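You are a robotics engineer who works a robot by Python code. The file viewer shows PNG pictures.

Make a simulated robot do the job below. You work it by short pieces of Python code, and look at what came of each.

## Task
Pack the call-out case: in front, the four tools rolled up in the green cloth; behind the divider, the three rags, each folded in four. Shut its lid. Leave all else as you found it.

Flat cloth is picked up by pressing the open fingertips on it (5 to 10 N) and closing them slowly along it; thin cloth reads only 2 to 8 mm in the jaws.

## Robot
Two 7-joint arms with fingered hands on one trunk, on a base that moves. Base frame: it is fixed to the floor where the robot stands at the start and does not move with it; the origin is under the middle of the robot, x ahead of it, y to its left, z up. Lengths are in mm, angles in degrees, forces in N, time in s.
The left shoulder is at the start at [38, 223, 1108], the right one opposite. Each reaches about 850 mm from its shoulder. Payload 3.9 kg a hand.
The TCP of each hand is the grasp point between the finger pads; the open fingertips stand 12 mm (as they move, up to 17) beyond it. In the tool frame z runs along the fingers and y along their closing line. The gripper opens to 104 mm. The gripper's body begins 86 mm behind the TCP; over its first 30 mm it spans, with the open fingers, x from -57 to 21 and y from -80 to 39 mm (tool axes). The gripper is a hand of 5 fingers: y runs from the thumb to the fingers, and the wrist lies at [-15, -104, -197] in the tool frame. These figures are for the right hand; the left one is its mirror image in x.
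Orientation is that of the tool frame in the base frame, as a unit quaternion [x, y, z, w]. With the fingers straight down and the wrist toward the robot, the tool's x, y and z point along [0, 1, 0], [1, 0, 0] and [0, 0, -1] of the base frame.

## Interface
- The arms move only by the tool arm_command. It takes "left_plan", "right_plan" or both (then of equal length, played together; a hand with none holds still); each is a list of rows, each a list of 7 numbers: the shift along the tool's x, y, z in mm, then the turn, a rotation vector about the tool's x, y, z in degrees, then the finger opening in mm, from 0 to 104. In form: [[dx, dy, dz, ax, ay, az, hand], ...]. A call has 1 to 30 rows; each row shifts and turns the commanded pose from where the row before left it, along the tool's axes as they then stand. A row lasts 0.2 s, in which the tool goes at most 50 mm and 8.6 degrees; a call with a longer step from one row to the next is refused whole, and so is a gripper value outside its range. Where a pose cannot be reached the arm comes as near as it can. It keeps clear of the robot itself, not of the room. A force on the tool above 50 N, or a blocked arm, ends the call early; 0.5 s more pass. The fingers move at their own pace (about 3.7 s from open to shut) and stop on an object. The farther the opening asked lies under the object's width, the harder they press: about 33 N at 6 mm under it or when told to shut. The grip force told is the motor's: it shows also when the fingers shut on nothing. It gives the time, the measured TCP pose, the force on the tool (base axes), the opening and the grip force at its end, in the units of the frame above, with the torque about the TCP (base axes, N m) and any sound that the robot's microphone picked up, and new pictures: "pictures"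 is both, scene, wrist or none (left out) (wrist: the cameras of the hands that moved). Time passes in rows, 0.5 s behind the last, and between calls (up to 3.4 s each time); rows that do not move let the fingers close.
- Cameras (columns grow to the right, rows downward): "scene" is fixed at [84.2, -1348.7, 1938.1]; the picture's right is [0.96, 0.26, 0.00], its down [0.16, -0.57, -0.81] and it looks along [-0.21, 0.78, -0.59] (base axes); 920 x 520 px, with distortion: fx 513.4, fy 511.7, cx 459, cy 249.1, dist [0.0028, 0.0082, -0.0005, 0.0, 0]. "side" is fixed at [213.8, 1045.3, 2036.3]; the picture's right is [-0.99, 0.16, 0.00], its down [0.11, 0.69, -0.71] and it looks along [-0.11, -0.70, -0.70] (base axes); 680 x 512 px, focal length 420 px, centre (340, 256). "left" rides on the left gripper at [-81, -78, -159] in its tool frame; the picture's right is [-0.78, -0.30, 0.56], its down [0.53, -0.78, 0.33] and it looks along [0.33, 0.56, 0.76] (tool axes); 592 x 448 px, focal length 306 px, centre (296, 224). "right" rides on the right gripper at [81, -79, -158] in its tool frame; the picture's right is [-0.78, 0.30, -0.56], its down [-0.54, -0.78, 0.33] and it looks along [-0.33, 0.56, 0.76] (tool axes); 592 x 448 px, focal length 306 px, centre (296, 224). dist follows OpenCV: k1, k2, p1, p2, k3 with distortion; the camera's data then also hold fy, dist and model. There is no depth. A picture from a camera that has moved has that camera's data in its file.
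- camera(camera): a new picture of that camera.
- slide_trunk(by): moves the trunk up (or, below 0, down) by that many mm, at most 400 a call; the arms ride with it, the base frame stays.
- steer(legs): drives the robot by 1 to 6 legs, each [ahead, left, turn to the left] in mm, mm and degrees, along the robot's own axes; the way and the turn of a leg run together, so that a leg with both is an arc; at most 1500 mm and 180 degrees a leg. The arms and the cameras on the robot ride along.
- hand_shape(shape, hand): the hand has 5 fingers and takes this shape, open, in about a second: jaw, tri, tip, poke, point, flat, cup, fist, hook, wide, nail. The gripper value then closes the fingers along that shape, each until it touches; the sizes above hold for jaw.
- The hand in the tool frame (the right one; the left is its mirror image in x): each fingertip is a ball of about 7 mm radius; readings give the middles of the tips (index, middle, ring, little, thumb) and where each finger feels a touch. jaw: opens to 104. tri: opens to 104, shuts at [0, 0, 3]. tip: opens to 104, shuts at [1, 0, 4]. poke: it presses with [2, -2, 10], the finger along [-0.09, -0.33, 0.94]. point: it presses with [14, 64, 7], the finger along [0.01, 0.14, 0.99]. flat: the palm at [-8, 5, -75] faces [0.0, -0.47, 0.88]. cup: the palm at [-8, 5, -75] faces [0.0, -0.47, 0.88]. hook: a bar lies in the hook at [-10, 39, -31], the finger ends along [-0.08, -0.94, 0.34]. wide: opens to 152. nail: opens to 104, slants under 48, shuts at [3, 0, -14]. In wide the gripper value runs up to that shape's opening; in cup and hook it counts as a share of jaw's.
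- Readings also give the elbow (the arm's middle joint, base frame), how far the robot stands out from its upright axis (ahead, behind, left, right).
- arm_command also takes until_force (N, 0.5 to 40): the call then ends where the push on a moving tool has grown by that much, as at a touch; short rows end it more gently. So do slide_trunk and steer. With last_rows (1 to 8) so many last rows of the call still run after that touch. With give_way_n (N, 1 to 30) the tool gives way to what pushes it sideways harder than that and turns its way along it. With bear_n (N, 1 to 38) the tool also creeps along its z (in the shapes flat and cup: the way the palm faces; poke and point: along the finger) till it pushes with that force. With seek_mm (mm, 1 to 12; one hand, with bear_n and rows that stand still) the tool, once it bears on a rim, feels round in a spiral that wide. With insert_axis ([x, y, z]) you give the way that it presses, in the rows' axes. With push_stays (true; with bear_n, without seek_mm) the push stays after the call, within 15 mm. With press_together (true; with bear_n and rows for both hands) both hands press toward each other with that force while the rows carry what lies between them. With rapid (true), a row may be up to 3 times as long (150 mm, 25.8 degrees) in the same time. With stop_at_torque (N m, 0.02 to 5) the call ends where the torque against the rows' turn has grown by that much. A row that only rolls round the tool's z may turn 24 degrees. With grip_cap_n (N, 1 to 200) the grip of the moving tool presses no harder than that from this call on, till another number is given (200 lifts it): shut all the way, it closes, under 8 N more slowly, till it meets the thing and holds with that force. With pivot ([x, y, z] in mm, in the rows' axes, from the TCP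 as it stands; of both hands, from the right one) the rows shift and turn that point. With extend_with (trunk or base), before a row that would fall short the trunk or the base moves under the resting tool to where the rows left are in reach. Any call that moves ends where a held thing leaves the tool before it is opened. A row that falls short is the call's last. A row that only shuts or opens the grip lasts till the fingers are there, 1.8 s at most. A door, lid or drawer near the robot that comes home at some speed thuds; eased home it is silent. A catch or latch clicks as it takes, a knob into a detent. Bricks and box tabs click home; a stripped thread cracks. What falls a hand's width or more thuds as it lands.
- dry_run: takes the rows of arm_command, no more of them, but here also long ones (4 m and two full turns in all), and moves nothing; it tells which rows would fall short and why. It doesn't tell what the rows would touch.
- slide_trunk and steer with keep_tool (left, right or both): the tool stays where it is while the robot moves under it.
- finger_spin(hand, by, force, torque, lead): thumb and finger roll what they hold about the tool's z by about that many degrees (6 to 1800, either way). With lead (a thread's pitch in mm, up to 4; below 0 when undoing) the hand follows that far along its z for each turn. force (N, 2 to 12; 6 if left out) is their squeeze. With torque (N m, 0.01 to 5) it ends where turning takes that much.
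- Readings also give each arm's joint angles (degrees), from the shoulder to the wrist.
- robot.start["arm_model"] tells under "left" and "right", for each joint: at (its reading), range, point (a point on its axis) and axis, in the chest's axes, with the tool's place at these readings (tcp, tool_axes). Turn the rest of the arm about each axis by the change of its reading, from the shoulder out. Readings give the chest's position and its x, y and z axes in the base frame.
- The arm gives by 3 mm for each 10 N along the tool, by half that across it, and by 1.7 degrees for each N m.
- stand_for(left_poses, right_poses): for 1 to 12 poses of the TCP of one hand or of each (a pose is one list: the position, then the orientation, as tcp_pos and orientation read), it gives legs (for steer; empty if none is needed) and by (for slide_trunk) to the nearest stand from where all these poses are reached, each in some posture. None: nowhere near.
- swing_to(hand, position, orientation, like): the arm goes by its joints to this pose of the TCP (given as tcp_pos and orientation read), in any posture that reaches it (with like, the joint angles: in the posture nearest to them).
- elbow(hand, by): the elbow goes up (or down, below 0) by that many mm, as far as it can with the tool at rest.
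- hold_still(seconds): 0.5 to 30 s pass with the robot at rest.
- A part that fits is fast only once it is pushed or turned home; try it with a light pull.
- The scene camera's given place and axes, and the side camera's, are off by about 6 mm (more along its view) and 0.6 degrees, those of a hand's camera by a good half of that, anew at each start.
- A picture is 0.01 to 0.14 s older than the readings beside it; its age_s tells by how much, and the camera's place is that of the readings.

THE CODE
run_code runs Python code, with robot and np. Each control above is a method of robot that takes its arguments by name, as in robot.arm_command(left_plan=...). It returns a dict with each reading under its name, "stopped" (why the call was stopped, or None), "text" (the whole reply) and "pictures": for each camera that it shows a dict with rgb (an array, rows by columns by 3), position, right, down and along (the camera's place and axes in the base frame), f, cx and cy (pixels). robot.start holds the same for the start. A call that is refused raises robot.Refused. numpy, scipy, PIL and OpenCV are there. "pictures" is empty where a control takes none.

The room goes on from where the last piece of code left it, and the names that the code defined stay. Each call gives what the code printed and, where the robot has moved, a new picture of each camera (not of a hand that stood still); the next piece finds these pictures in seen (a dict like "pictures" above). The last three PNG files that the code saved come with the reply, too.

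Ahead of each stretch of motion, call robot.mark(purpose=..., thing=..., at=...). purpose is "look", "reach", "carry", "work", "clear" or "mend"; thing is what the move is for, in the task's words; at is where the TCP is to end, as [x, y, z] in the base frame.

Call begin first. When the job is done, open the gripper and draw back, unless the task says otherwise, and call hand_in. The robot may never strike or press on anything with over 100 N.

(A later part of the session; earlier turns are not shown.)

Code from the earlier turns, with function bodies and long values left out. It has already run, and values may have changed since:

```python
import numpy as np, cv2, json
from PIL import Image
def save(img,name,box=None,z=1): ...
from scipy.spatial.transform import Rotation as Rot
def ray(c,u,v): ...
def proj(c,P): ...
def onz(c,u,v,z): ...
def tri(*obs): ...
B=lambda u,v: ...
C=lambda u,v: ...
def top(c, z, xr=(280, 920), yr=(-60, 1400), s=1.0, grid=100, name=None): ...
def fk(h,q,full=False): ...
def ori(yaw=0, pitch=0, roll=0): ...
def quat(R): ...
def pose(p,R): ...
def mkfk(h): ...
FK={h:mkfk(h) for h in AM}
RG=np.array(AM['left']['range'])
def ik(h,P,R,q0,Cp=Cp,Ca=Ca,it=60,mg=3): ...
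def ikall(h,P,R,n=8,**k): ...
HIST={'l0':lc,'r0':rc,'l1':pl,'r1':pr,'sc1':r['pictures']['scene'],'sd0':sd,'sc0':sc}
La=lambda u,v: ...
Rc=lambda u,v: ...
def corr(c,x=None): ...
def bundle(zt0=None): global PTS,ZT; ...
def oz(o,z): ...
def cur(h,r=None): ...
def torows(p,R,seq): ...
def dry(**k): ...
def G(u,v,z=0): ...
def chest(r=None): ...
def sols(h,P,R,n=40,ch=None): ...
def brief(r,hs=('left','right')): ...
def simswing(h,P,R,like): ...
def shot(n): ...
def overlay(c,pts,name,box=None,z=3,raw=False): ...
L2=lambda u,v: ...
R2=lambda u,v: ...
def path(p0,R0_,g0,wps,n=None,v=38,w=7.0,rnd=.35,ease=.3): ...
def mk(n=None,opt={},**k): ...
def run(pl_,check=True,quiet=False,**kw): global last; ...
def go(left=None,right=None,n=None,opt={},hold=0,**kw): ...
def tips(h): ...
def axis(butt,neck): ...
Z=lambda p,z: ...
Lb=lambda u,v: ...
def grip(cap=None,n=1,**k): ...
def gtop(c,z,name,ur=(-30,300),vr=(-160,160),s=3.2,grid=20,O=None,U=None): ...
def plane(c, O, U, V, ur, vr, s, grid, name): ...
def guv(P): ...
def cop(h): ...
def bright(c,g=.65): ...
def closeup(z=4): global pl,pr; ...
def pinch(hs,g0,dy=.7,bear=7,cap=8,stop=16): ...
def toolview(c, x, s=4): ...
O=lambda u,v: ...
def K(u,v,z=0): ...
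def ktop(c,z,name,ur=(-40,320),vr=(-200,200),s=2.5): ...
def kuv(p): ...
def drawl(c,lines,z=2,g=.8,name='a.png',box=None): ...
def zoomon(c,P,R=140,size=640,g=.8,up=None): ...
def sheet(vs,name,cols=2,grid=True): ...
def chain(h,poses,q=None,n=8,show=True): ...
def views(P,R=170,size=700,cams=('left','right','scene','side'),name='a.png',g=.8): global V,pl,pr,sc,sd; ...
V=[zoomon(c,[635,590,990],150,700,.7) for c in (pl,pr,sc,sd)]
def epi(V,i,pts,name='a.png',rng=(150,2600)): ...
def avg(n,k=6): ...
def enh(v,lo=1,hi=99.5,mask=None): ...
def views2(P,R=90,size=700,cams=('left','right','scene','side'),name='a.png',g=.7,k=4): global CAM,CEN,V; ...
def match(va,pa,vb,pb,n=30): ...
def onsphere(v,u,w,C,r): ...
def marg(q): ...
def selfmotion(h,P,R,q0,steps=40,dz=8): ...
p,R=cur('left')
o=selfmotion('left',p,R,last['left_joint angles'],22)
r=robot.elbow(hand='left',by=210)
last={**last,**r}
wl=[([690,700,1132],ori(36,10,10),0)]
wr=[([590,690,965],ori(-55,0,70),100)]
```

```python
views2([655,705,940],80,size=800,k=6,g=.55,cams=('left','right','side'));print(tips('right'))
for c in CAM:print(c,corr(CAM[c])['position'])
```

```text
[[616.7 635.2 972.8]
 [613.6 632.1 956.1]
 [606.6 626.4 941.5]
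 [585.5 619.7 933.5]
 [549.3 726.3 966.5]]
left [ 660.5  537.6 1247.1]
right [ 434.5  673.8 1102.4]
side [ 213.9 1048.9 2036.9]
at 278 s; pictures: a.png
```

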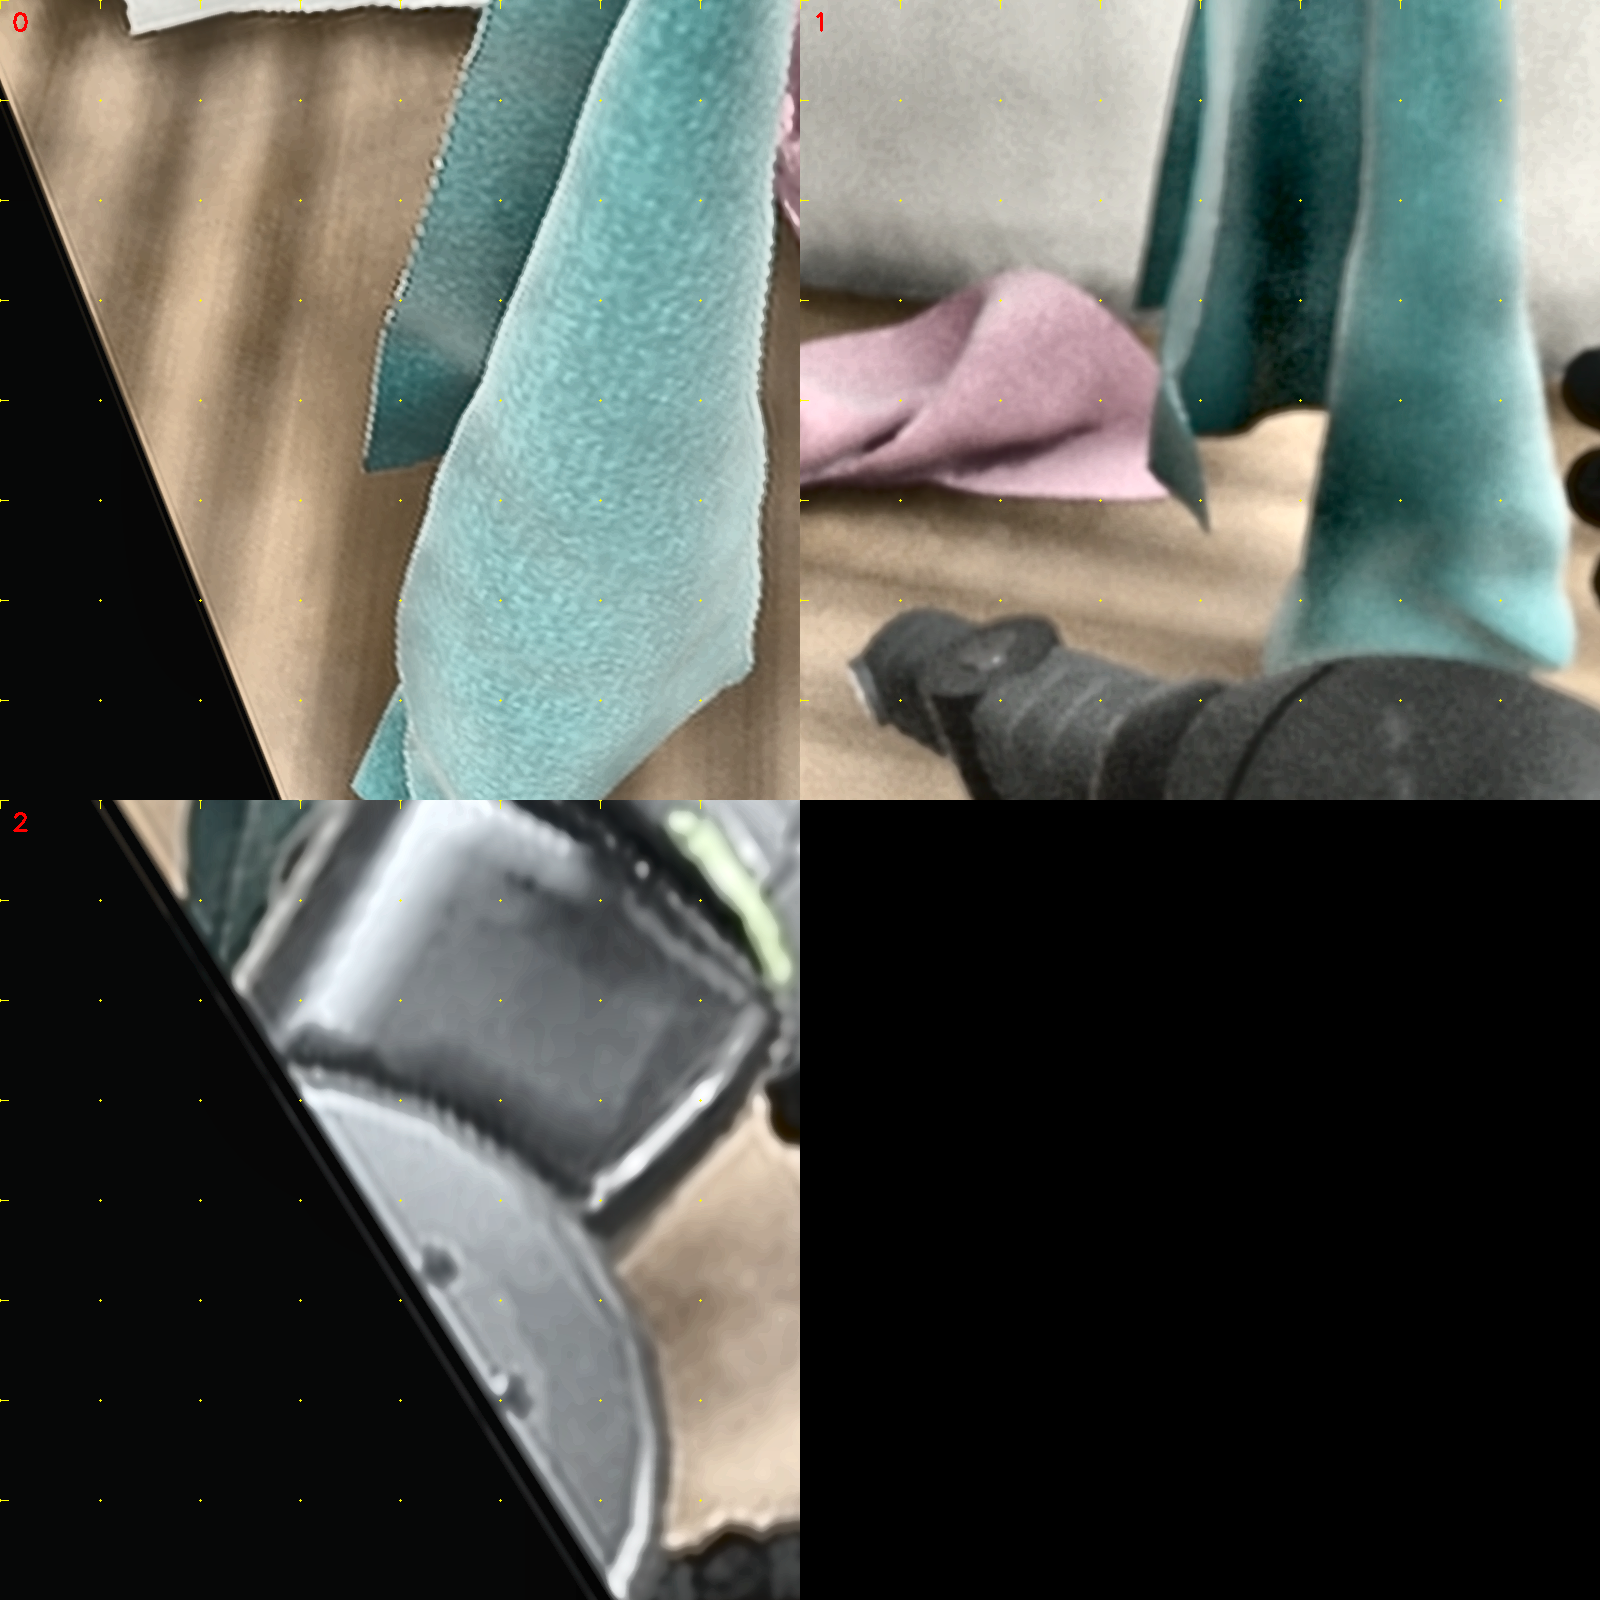

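```python
t4,e=tri((V[0],365,470),(V[1],410,532));print(t4,e,np.linalg.norm(t4-cur('left')[0]))
Ee=match(V[1],[(392,430),(372,370),(395,340),(415,260),(425,150),(432,30)],V[0],[(365,470),(385,330),(420,230),(445,150),(485,10)])
print('bottom',tri((V[0],440,460),(V[1],350,468)))
Bf=match(V[1],[(500,580),(515,490),(530,400),(545,290),(565,200),(570,60)],V[0],[(400,620),(425,530),(470,410),(520,280),(570,150),(630,0)])
for a in [(500,580),(515,490),(530,400),(545,290)]:print(a,[np.round(o+d*(x-o[0])/d[0]).tolist() for o,d in [ray(V[1],*a)] for x in (650,670,690,710)])
```

```text
[647.5 702.3 912.2] [0.5, 0.5] 224.8922004644832
(392, 430) [650. 706. 936.] [0.2, 0.2] [375. 402.]
(372, 370) [651. 710. 949.] [0.0, 0.0] [382. 354.]
(395, 340) [651. 706. 957.] [0.1, 0.1] [382. 354.]
(415, 260) [653. 702. 974.] [0.1, 0.1] [386. 327.]
(425, 150) [656. 701. 994.] [0.1, 0.1] [406. 271.]
(432, 30) [ 660.  700. 1015.] [0.1, 0.1] [428. 205.]
bottom (array([664.7, 712.8, 910.1]), [5.4, 5.4])
(500, 580) [657. 683. 892.] [0.1, 0.1] [407. 595.]
(515, 490) [659. 681. 916.] [0.1, 0.1] [417. 558.]
(530, 400) [661. 679. 938.] [0.0, 0.0] [428. 522.]
(545, 290) [664. 678. 962.] [0.1, 0.1] [447. 472.]
(565, 200) [666. 675. 981.] [0.1, 0.1] [459. 439.]
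(570, 60) [ 670.  676. 1007.] [0.2, 0.2] [489. 361.]
(500, 580) [[650.0, 683.0, 898.0], [670.0, 684.0, 879.0], [690.0, 684.0, 861.0], [710.0, 685.0, 842.0]]
(515, 490) [[650.0, 681.0, 924.0], [670.0, 681.0, 907.0], [690.0, 682.0, 890.0], [710.0, 683.0, 874.0]]
(530, 400) [[650.0, 679.0, 946.0], [670.0, 680.0, 932.0], [690.0, 680.0, 917.0], [710.0, 680.0, 903.0]]
(545, 290) [[650.0, 678.0, 971.0], [670.0, 678.0, 959.0], [690.0, 678.0, 947.0], [710.0, 679.0, 935.0]]
at 278 s; pictures: none, as the robot has not moved
```

```python
RR=ori(-66,0,70);ft=np.array(last['right_fingertips']);print(ft)
ti=np.array([668,704,945.]);dr=np.array([np.cos(np.radians(31)),np.sin(np.radians(31)),0])
P1=ti-RR@ft[0];P0=P1-dr*48
print(P0,P1,np.round(P1+ft@RR.T))
wr=[(P0,RR,96),(P1,RR,96)]
chain('right',[w[:2] for w in wr]);print(dry(right=wr)['text'].split('\n')[0])
robot.mark(purpose='reach',thing='a second corner of the teal rag',at=P1.round().tolist())
go(right=[(P0,RR,96,4),(P1,RR,96,4)],opt=dict(rnd=.25))
views2([660,700,940],60,size=800,k=3,g=.55,cams=('left','right'))
```

```text
[[  6.   57.    2.4]
 [-11.1  57.7   4. ]
 [-27.9  58.4   0.5]
 [-42.7  51.8 -16.6]
 [ -1.  -56.3   1.8]]
[599.7 729.6 940.2] [640.9 754.3 940.2] [[668. 704. 945.]
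 [664. 702. 928.]
 [656. 697. 914.]
 [634. 695. 906.]
 [619. 806. 939.]]
right [600. 730. 940.] q [12.0, -8.0, -56.0, 92.0, -63.0, -74.0, 146.0] err 0.0 elbow [204. 511. 933.] wrist [383. 748. 994.]
right [641. 754. 940.] q [18.0, -14.0, -54.0, 81.0, -62.0, -72.0, 149.0] err 0.1 elbow [238. 538. 950.] wrist [424. 772. 994.]
every row is in reach
t 280.5 stopped None
right [640.9 754.2 940.9] z [0.86, 0.38, -0.34] y [0.4, -0.91, -0.0] F [-0.8, 0.0, -0.3] w 92.8 gf 0.0 q [28.0, -8.0, -67.0, 81.0, -50.0, -82.0, 156.0]
   right joints allow a turn about the tool's z of [0.0, -230.0]
at 280 s; pictures: scene, right, side, a.png
```

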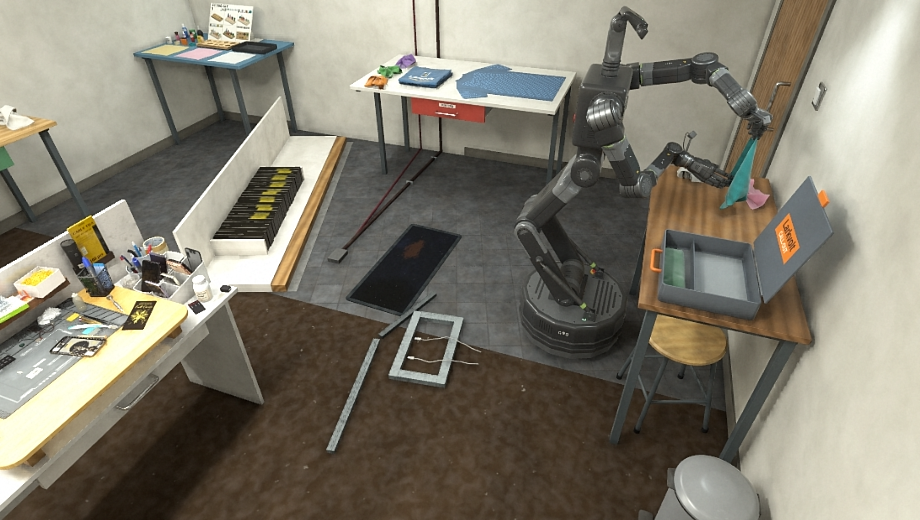

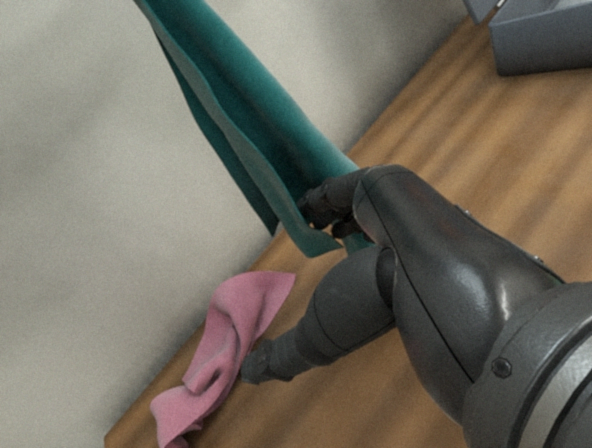

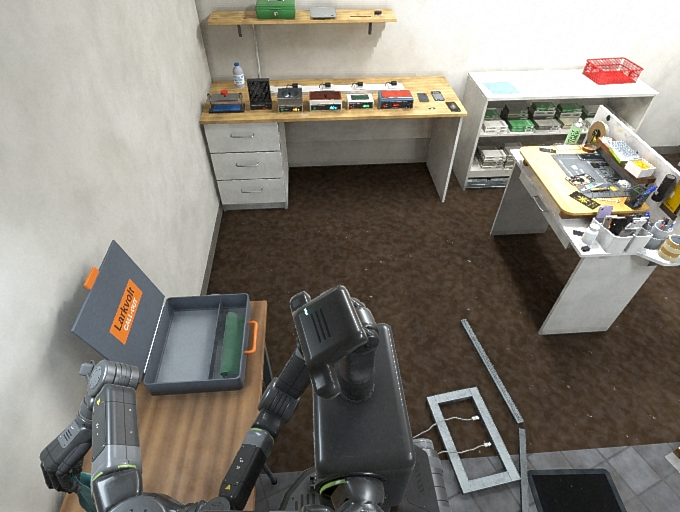

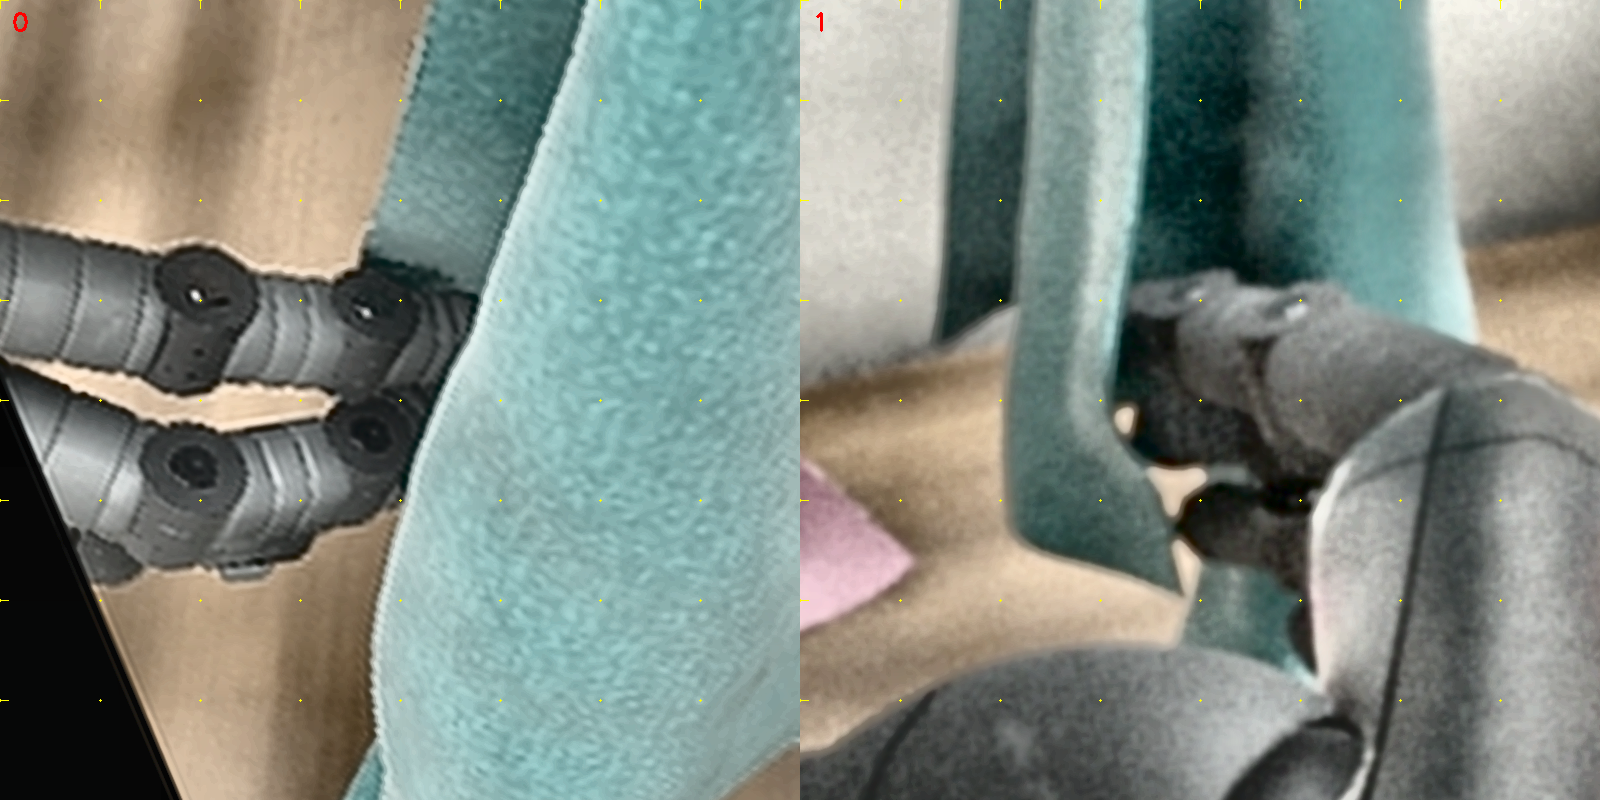

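```python
go(right=[([663,719,935],RR,4)],n=17,opt=dict(ease=0),grip_cap_n=8,quiet=True)
grip(right=0,n=2)
print(tips('right'))
views2([660,710,945],70,size=800,k=3,g=.55,cams=('left','right'))
```

```text
t 285.3 stopped None
right [662.1 719.1 935.2] z [0.86, 0.38, -0.34] y [0.4, -0.91, -0.0] F [-0.5, 0.3, -0.3] w 3.6 gf 8.7 q [40.0, 0.0, -78.0, 83.0, -35.0, -87.0, 165.0]
   right joints allow a turn about the tool's z of [50.0, -220.0]
   left_mean force [-0.12, -0.59, -0.32]
   right_mean force [-0.47, 0.34, -0.34]
[[668.2 715.1 940.2]
 [663.  713.6 923.3]
 [654.9 713.5 909.8]
 [640.1 704.3 899.3]
 [660.2 725.2 934. ]]
at 285 s; pictures: scene, right, side, a.png
```

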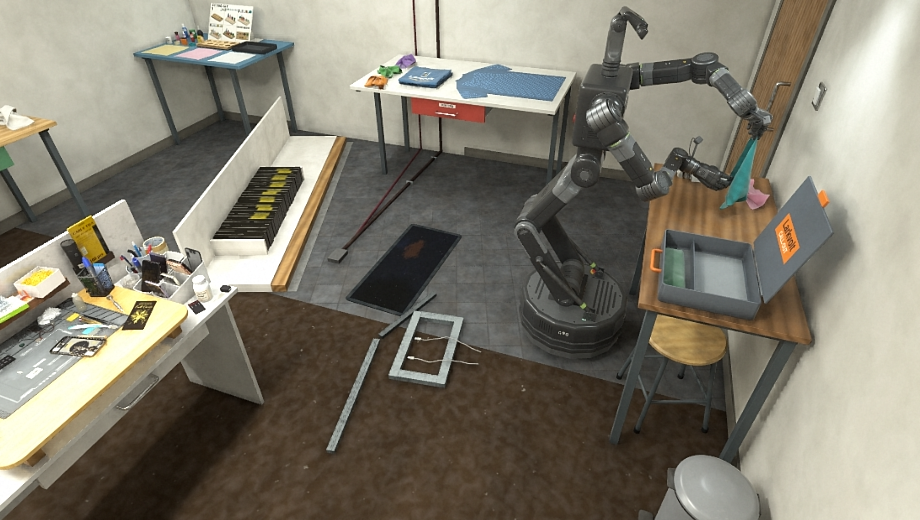

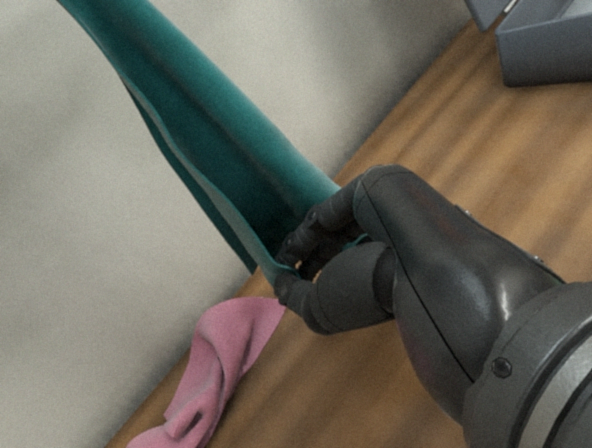

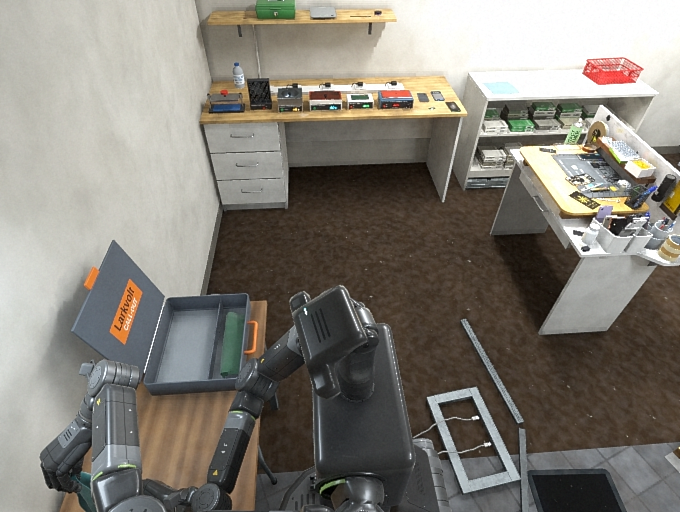

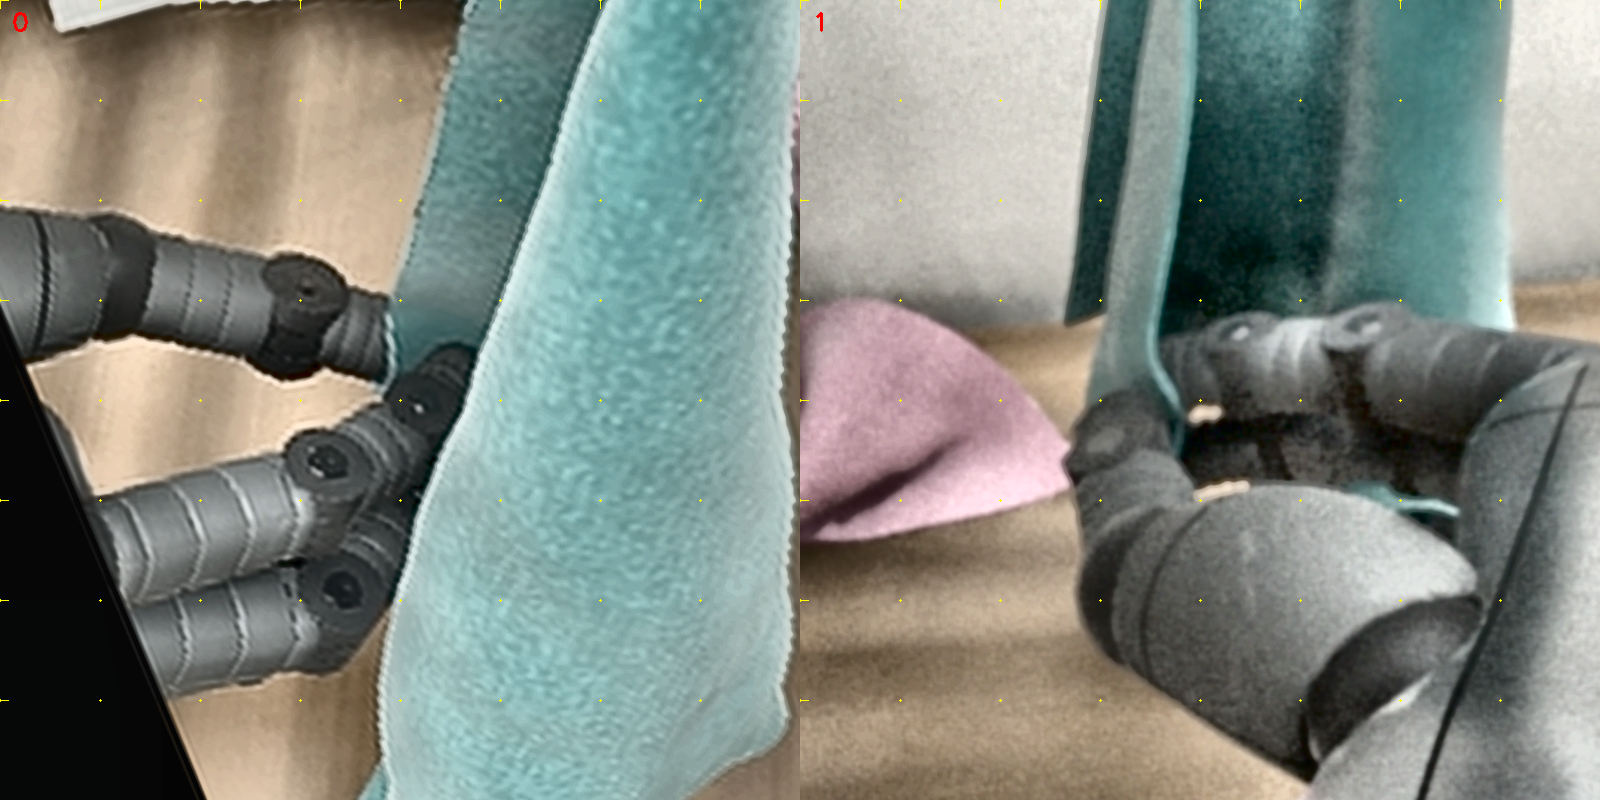

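```python
def fromfi(h,f,idx):
    """orientation from finger direction and index side"""
    f=np.array(f,float);f/=np.linalg.norm(f);x=np.array(idx,float)*(1 if h=='right' else -1);x-=f*(f@x);x/=np.linalg.norm(x)
    return np.array([x,np.cross(f,x),f]).T
HL=fromfi('left',(.1,-.85,-.5),(.75,-.2,.6));EL=fromfi('left',(.15,-.72,-.68),(1,0,.25))
print(np.round(HL.T,2),np.round(EL.T,2))
wl=[([640,740,1100],fromfi('left',(.1,-.4,-.9),(.6,-.7,.4))),([540,770,1045],HL),([640,770,930],HL),([580,770,870],EL),([515,770,832],EL)]
wr=[([640,620,960],ori(-30,0,55)),([540,570,1045],ori(0,25,20)),([640,570,930],ori(0,20,20)),([580,570,870],ori(0,30,15)),([515,570,822],ori(0,35,15))]
chain('left',wl);chain('right',wr)
print(dry(left=wl,right=wr)['text'].split('\n')[0])
```

```text
[[-0.8  0.2 -0.6]
 [ 0.6  0.5 -0.6]
 [ 0.1 -0.9 -0.5]] [[-1.   0.  -0.2]
 [ 0.2  0.7 -0.7]
 [ 0.1 -0.7 -0.7]]
left [ 640.  740. 1100.] q [93.0, 38.0, -85.0, 110.0, 61.0, -89.0, 122.0] err 0.0 elbow [ 445. 1059. 1262.] wrist [ 528.  769. 1291.]
left [ 540.  770. 1045.] q [72.0, 66.0, -79.0, 134.0, 60.0, -58.0, 144.0] err 0.0 elbow [ 328. 1176. 1202.] wrist [ 443.  896. 1202.]
left [640. 770. 930.] q [64.0, 54.0, -85.0, 105.0, 56.0, -42.0, 132.0] err 0.0 elbow [ 368. 1135. 1154.] wrist [ 543.  896. 1087.]
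left [580. 770. 870.] q [62.0, 47.0, -86.0, 108.0, 57.0, -67.0, 158.0] err 0.0 elbow [ 388. 1106. 1134.] wrist [ 518.  839. 1073.]
left [515. 770. 832.] q [55.0, 50.0, -90.0, 117.0, 46.0, -65.0, 168.0] err 0.2 elbow [ 365. 1118. 1114.] wrist [ 453.  839. 1035.]
right [640. 620. 960.] q [53.0, 37.0, -80.0, 110.0, 1.0, -53.0, 138.0] err 0.0 elbow [ 328.  255. 1083.] wrist [ 465.  525. 1061.]
right [ 540.  570. 1045.] q [73.0, 52.0, -92.0, 139.0, 9.0, -67.0, 101.0] err 0.0 elbow [ 311.  192. 1181.] wrist [ 369.  488. 1164.]
right [640. 570. 930.] q [67.0, 42.0, -95.0, 108.0, 5.0, -46.0, 101.0] err 0.0 elbow [ 341.  231. 1141.] wrist [ 480.  488. 1064.]
right [580. 570. 870.] q [50.0, 42.0, -96.0, 112.0, -26.0, -57.0, 110.0] err 0.0 elbow [ 302.  234. 1078.] wrist [396. 504. 979.]
right [515. 570. 822.] q [39.0, 42.0, -100.0, 111.0, -47.0, -63.0, 119.0] err 0.0 elbow [ 262.  236. 1042.] wrist [322. 504. 915.]
every row is in reach
at 285 s; pictures: scene, side
```

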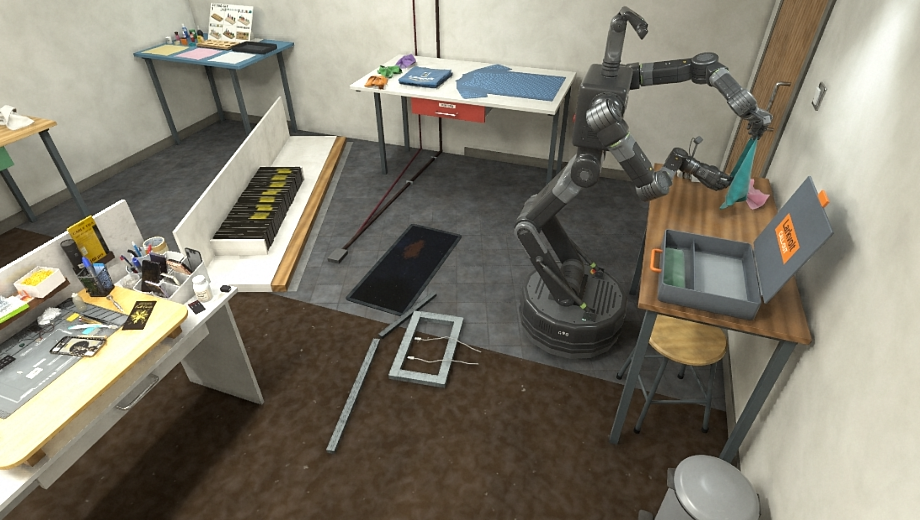

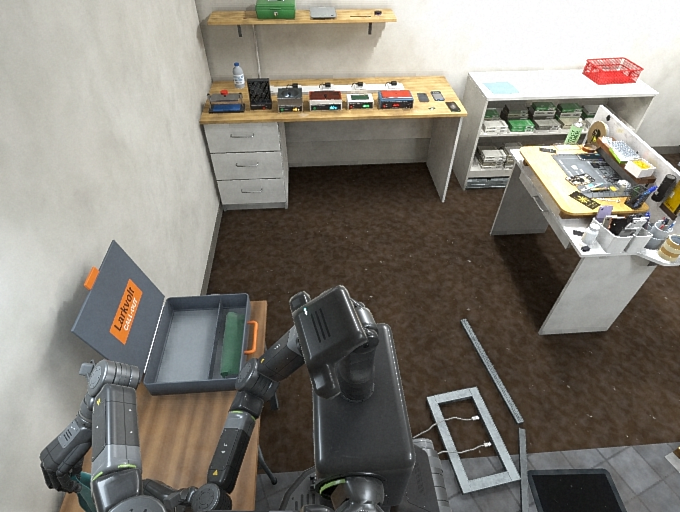

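```python
robot.mark(purpose='work',thing='the teal rag (spread it)',at=[545,670,1060])
wl=[([690,710,1130],ori(36,14,0),0),([665,745,1125],ori(34,8,-25),0),([600,770,1095],fromfi('left',(.1,-.7,-.7),(.7,-.4,.55)),0),([545,770,1062],HL,0)]
wr=[([585,715,968],ori(-52,0,62),0),([540,655,1010],ori(-25,8,48),0),([548,592,1055],ori(-8,18,30),0),([545,575,1062],ori(0,25,20),0)]
wl=[w+(n,) for w,n in zip(wl,(4,4,4,3))];wr=[w+(n,) for w,n in zip(wr,(4,4,4,3))]
pl_=mk(None,{},left=wl,right=wr)
def trace(h,rows):
    p,R=cur(h);o=[]
    for r in rows:p=p+R@np.array(r[:3]);R=R@Rot.from_rotvec(np.radians(r[3:6])).as_matrix();o.append(p)
    return np.array(o)
print(np.round(np.linalg.norm(trace('left',pl_['left'])-trace('right',pl_['right']),axis=1)))
run(pl_)
```

```text
[198. 195. 192. 191. 190. 189. 186. 185. 186. 185. 182. 179. 179. 183. 187. 189. 190. 192. 195.]
t 290.2 stopped None
left [ 544.8  769.4 1062.2] z [0.1, -0.86, -0.51] y [0.63, 0.45, -0.64] F [-0.1, -0.4, -0.1] w 0.0 gf 7.7 q [79.0, 66.0, -83.0, 133.0, 63.0, -58.0, 145.0]
right [ 544.5  574.9 1062.1] z [0.4, 0.34, -0.85] y [0.91, 0.0, 0.42] F [-0.4, -0.1, -0.5] w 2.8 gf 7.9 q [71.0, 51.0, -85.0, 138.0, 13.0, -68.0, 96.0]
   right joints allow a turn about the tool's z of [80.0, -340.0]
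   left joints allow a turn about the tool's z of [360.0, -110.0]
at 290 s; pictures: scene, right, left, side
```

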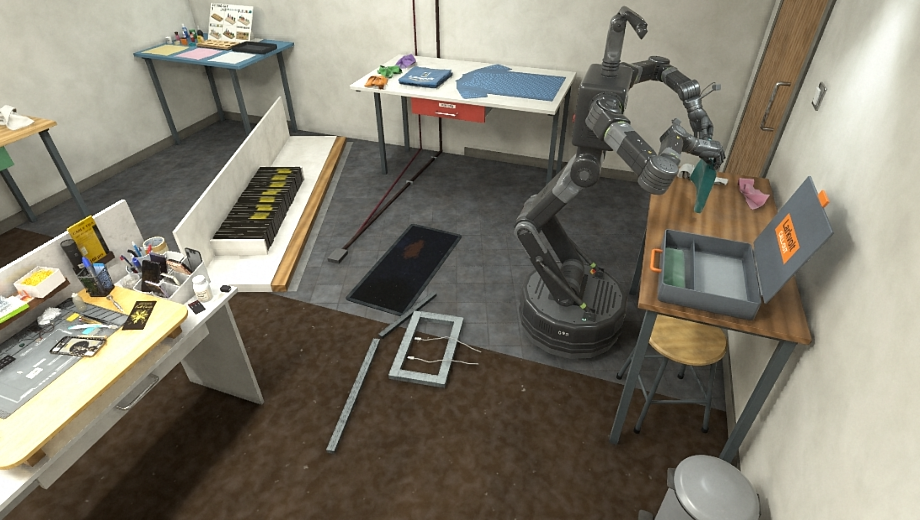

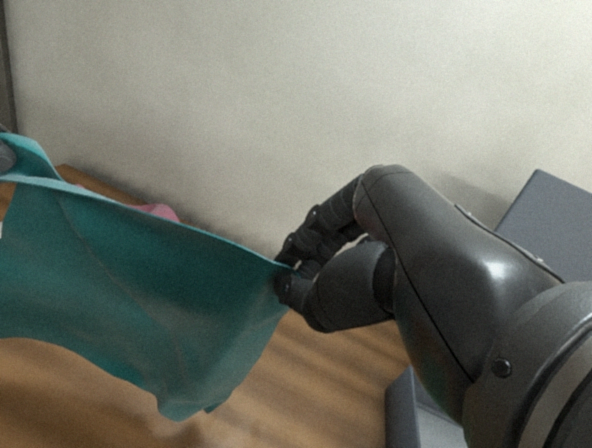

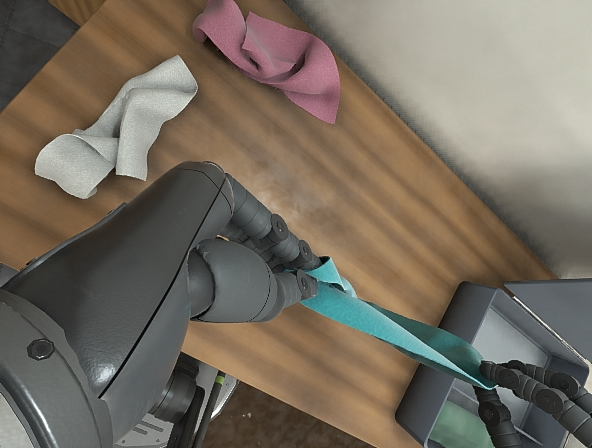

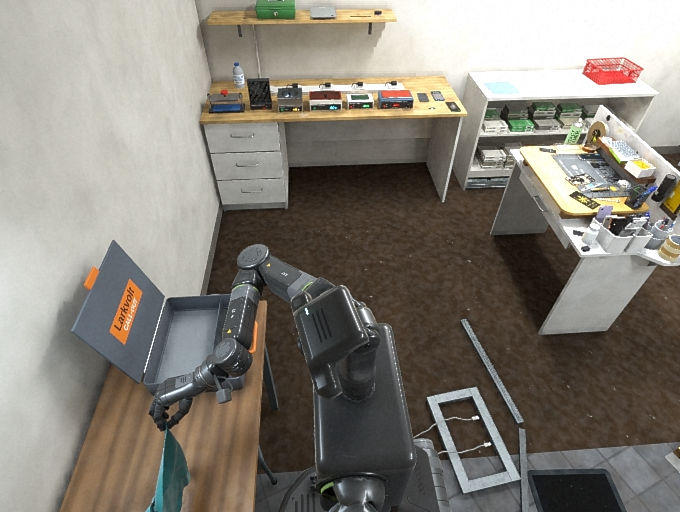

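```python
views2([560,670,950],190,size=700,k=2,g=.6)
```

```text
at 291 s; pictures: a.png
```

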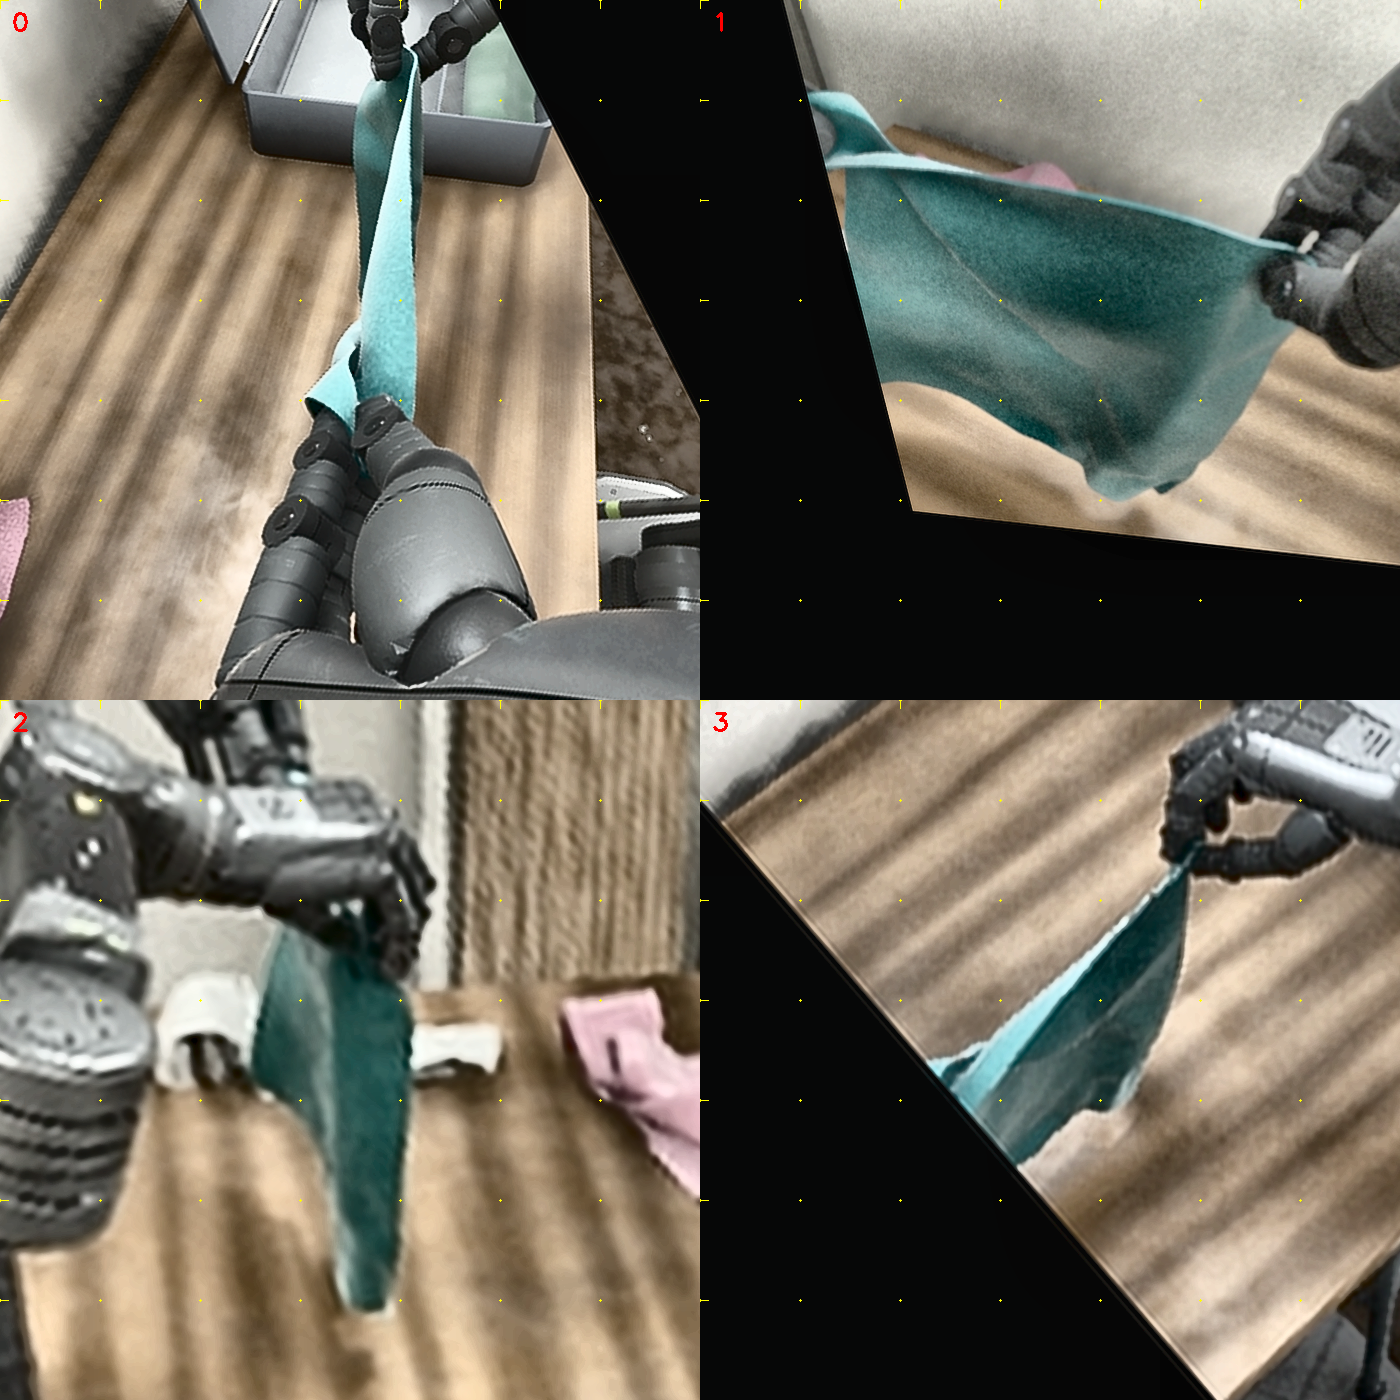

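```python
def onpl(v,u,w,k,val):
    o,d=ray(v,u,w);return o+d*(val-o[k])/d[k]
print('t1?',[np.round(onpl(V[2],256,385,1,y)) for y in (740,770,800)])
print('t2',tri((V[1],460,492),(V[2],380,610)),tri((V[1],415,500),(V[2],345,605),(V[3],418,412)))
Eb=match(V[1],[(185,383),(240,392),(300,425),(380,462),(415,500)],V[2],[(256,385),(300,420),(325,470),(332,540),(338,590),(350,610)])
pr=avg('right',8);sc=avg('scene',8)
W=[enh(zoomon(pr,[550,660,930],150,900,.6)),enh(zoomon(sc,[550,660,940],150,900,.6))];sheet(W,'a.png')
HIST['l8']=CAM['left']
```

```text
t1? [array([522., 740., 900.]), array([529., 770., 885.]), array([535., 800., 870.])]
t2 (array([558.4, 588.6, 833.6]), [1.1, 1.1]) (array([546.3, 621.2, 818. ]), [6.3, 1.9, 5.6])
(185, 383) [547. 792. 861.] [0.1, 0.1] [279. 403.]
(240, 392) [550. 747. 872.] [0.7, 0.7] [300. 420.]
(300, 425) [525. 685. 914.] [0.1, 0.1] [280. 404.]
(380, 462) [507. 631. 947.] [0.0, 0.0] [270. 396.]
(415, 500) [540. 614. 839.] [0.0, 0.0] [337. 581.]
at 291 s; pictures: a.png
```

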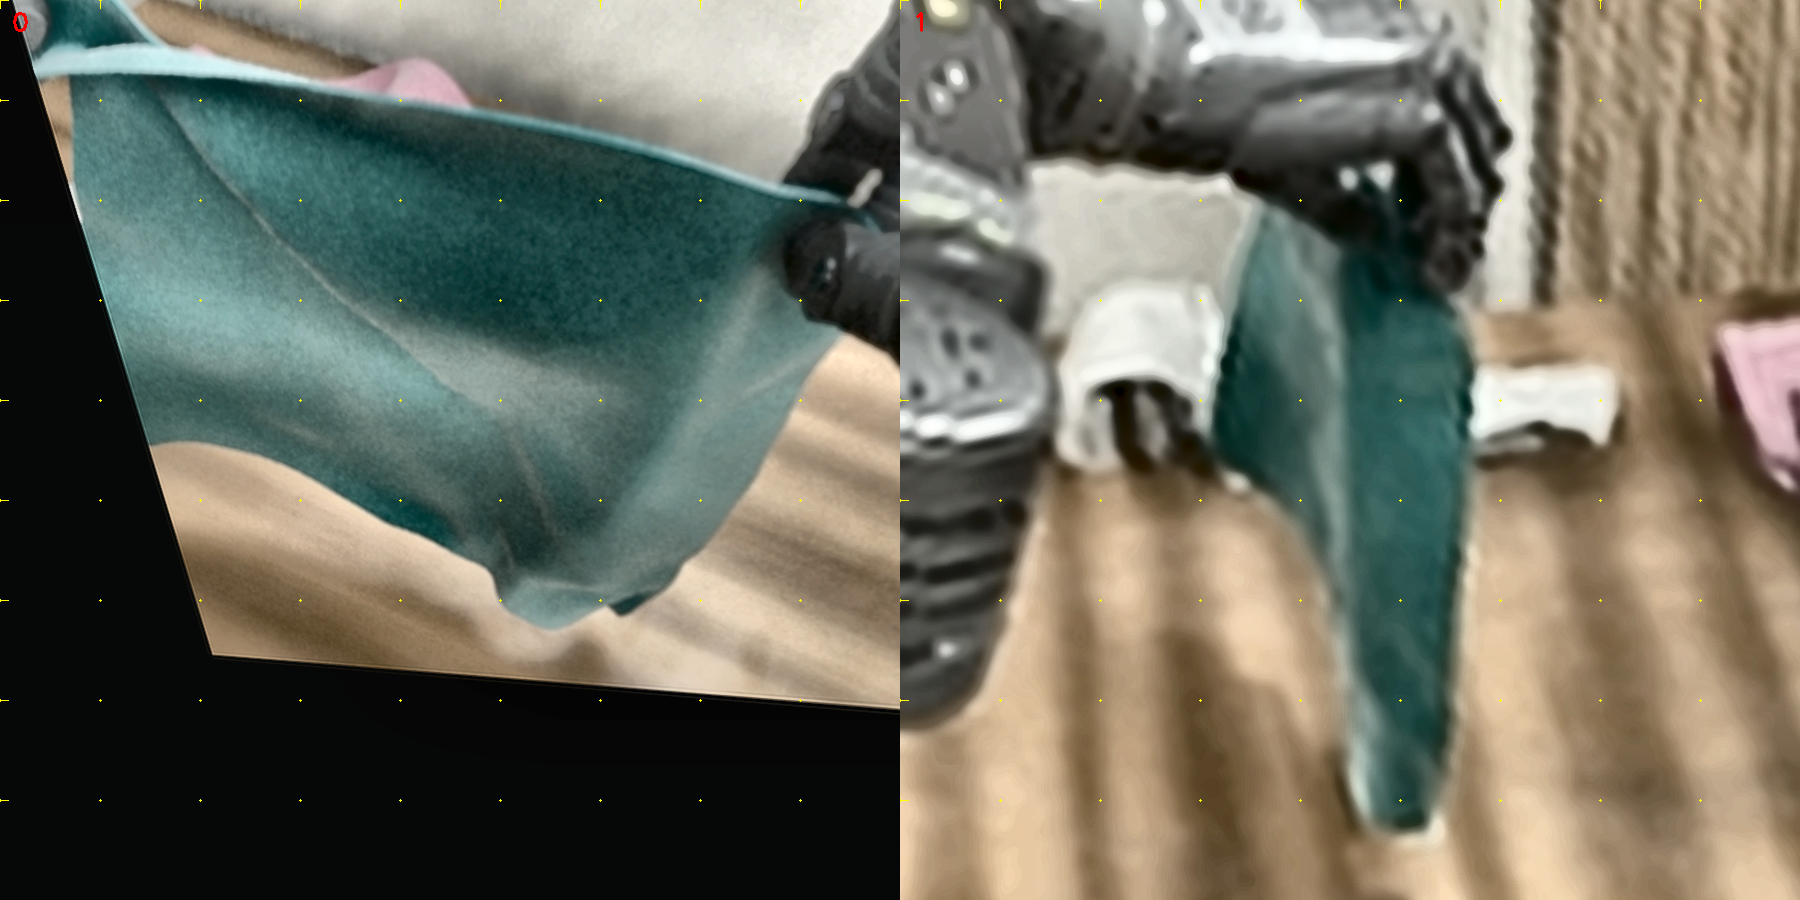

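```python
robot.mark(purpose='work',thing='the teal rag (fold it in half)',at=[680,670,915])
HL2=fromfi('left',(.12,-.8,-.58),(.9,-.1,.4));HR=ori(0,22,18)
wl=[([520,770,1018],HL2,0),([600,771,965],HL2,0),([685,771,905],HL2,0)]
wr=[([525,574,1043],HR,0),([605,574,985],HR,0),([690,574,918],HR,0)]
chain('left',[w[:2] for w in wl]);chain('right',[w[:2] for w in wr])
go(left=[w+(n,) for w,n in zip(wl,(3,4,4))],right=[w+(n,) for w,n in zip(wr,(3,4,4))])
pl=shot('left');pr=shot('right')
a=top(corr(pr),803,xr=(470,770),yr=(500,860),s=2.5,grid=20);b=top(corr(pl),803,xr=(470,770),yr=(500,860),s=2.5,grid=20)
Image.fromarray(np.hstack([a,b])).save('a.png')
```

```text
left [ 520.  770. 1018.] q [77.0, 61.0, -85.0, 133.0, 65.0, -68.0, 158.0] err 0.1 elbow [ 353. 1160. 1209.] wrist [ 442.  870. 1202.]
left [600. 771. 965.] q [74.0, 54.0, -88.0, 114.0, 65.0, -60.0, 148.0] err 0.3 elbow [ 378. 1135. 1187.] wrist [ 522.  871. 1149.]
left [685. 771. 905.] q [70.0, 44.0, -89.0, 89.0, 70.0, -52.0, 133.0] err 0.3 elbow [ 411. 1090. 1161.] wrist [ 607.  871. 1089.]
right [ 525.  574. 1043.] q [70.0, 50.0, -86.0, 140.0, 13.0, -73.0, 96.0] err 0.0 elbow [ 314.  199. 1167.] wrist [ 360.  499. 1174.]
right [605. 574. 985.] q [66.0, 45.0, -88.0, 121.0, 9.0, -58.0, 95.0] err 0.3 elbow [ 328.  219. 1146.] wrist [ 440.  499. 1115.]
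right [690. 574. 918.] q [63.0, 36.0, -89.0, 96.0, 6.0, -42.0, 95.0] err 0.3 elbow [ 354.  259. 1120.] wrist [ 525.  499. 1048.]
t 294.4 stopped None
left [686.1 771.4 905.3] z [0.12, -0.8, -0.58] y [0.38, 0.58, -0.72] F [-0.1, -0.6, 0.1] w 0.0 gf 8.7 q [71.0, 44.0, -89.0, 90.0, 70.0, -52.0, 134.0]
right [690.1 572.6 918.4] z [0.36, 0.31, -0.88] y [0.93, -0.0, 0.37] F [-0.4, 0.3, -0.4] w 2.8 gf 8.0 q [63.0, 36.0, -89.0, 97.0, 6.0, -43.0, 94.0]
   right joints allow a turn about the tool's z of [180.0, -330.0]
   left joints allow a turn about the tool's z of [170.0, -100.0]
at 294 s; pictures: scene, right, left, side, a.png
```

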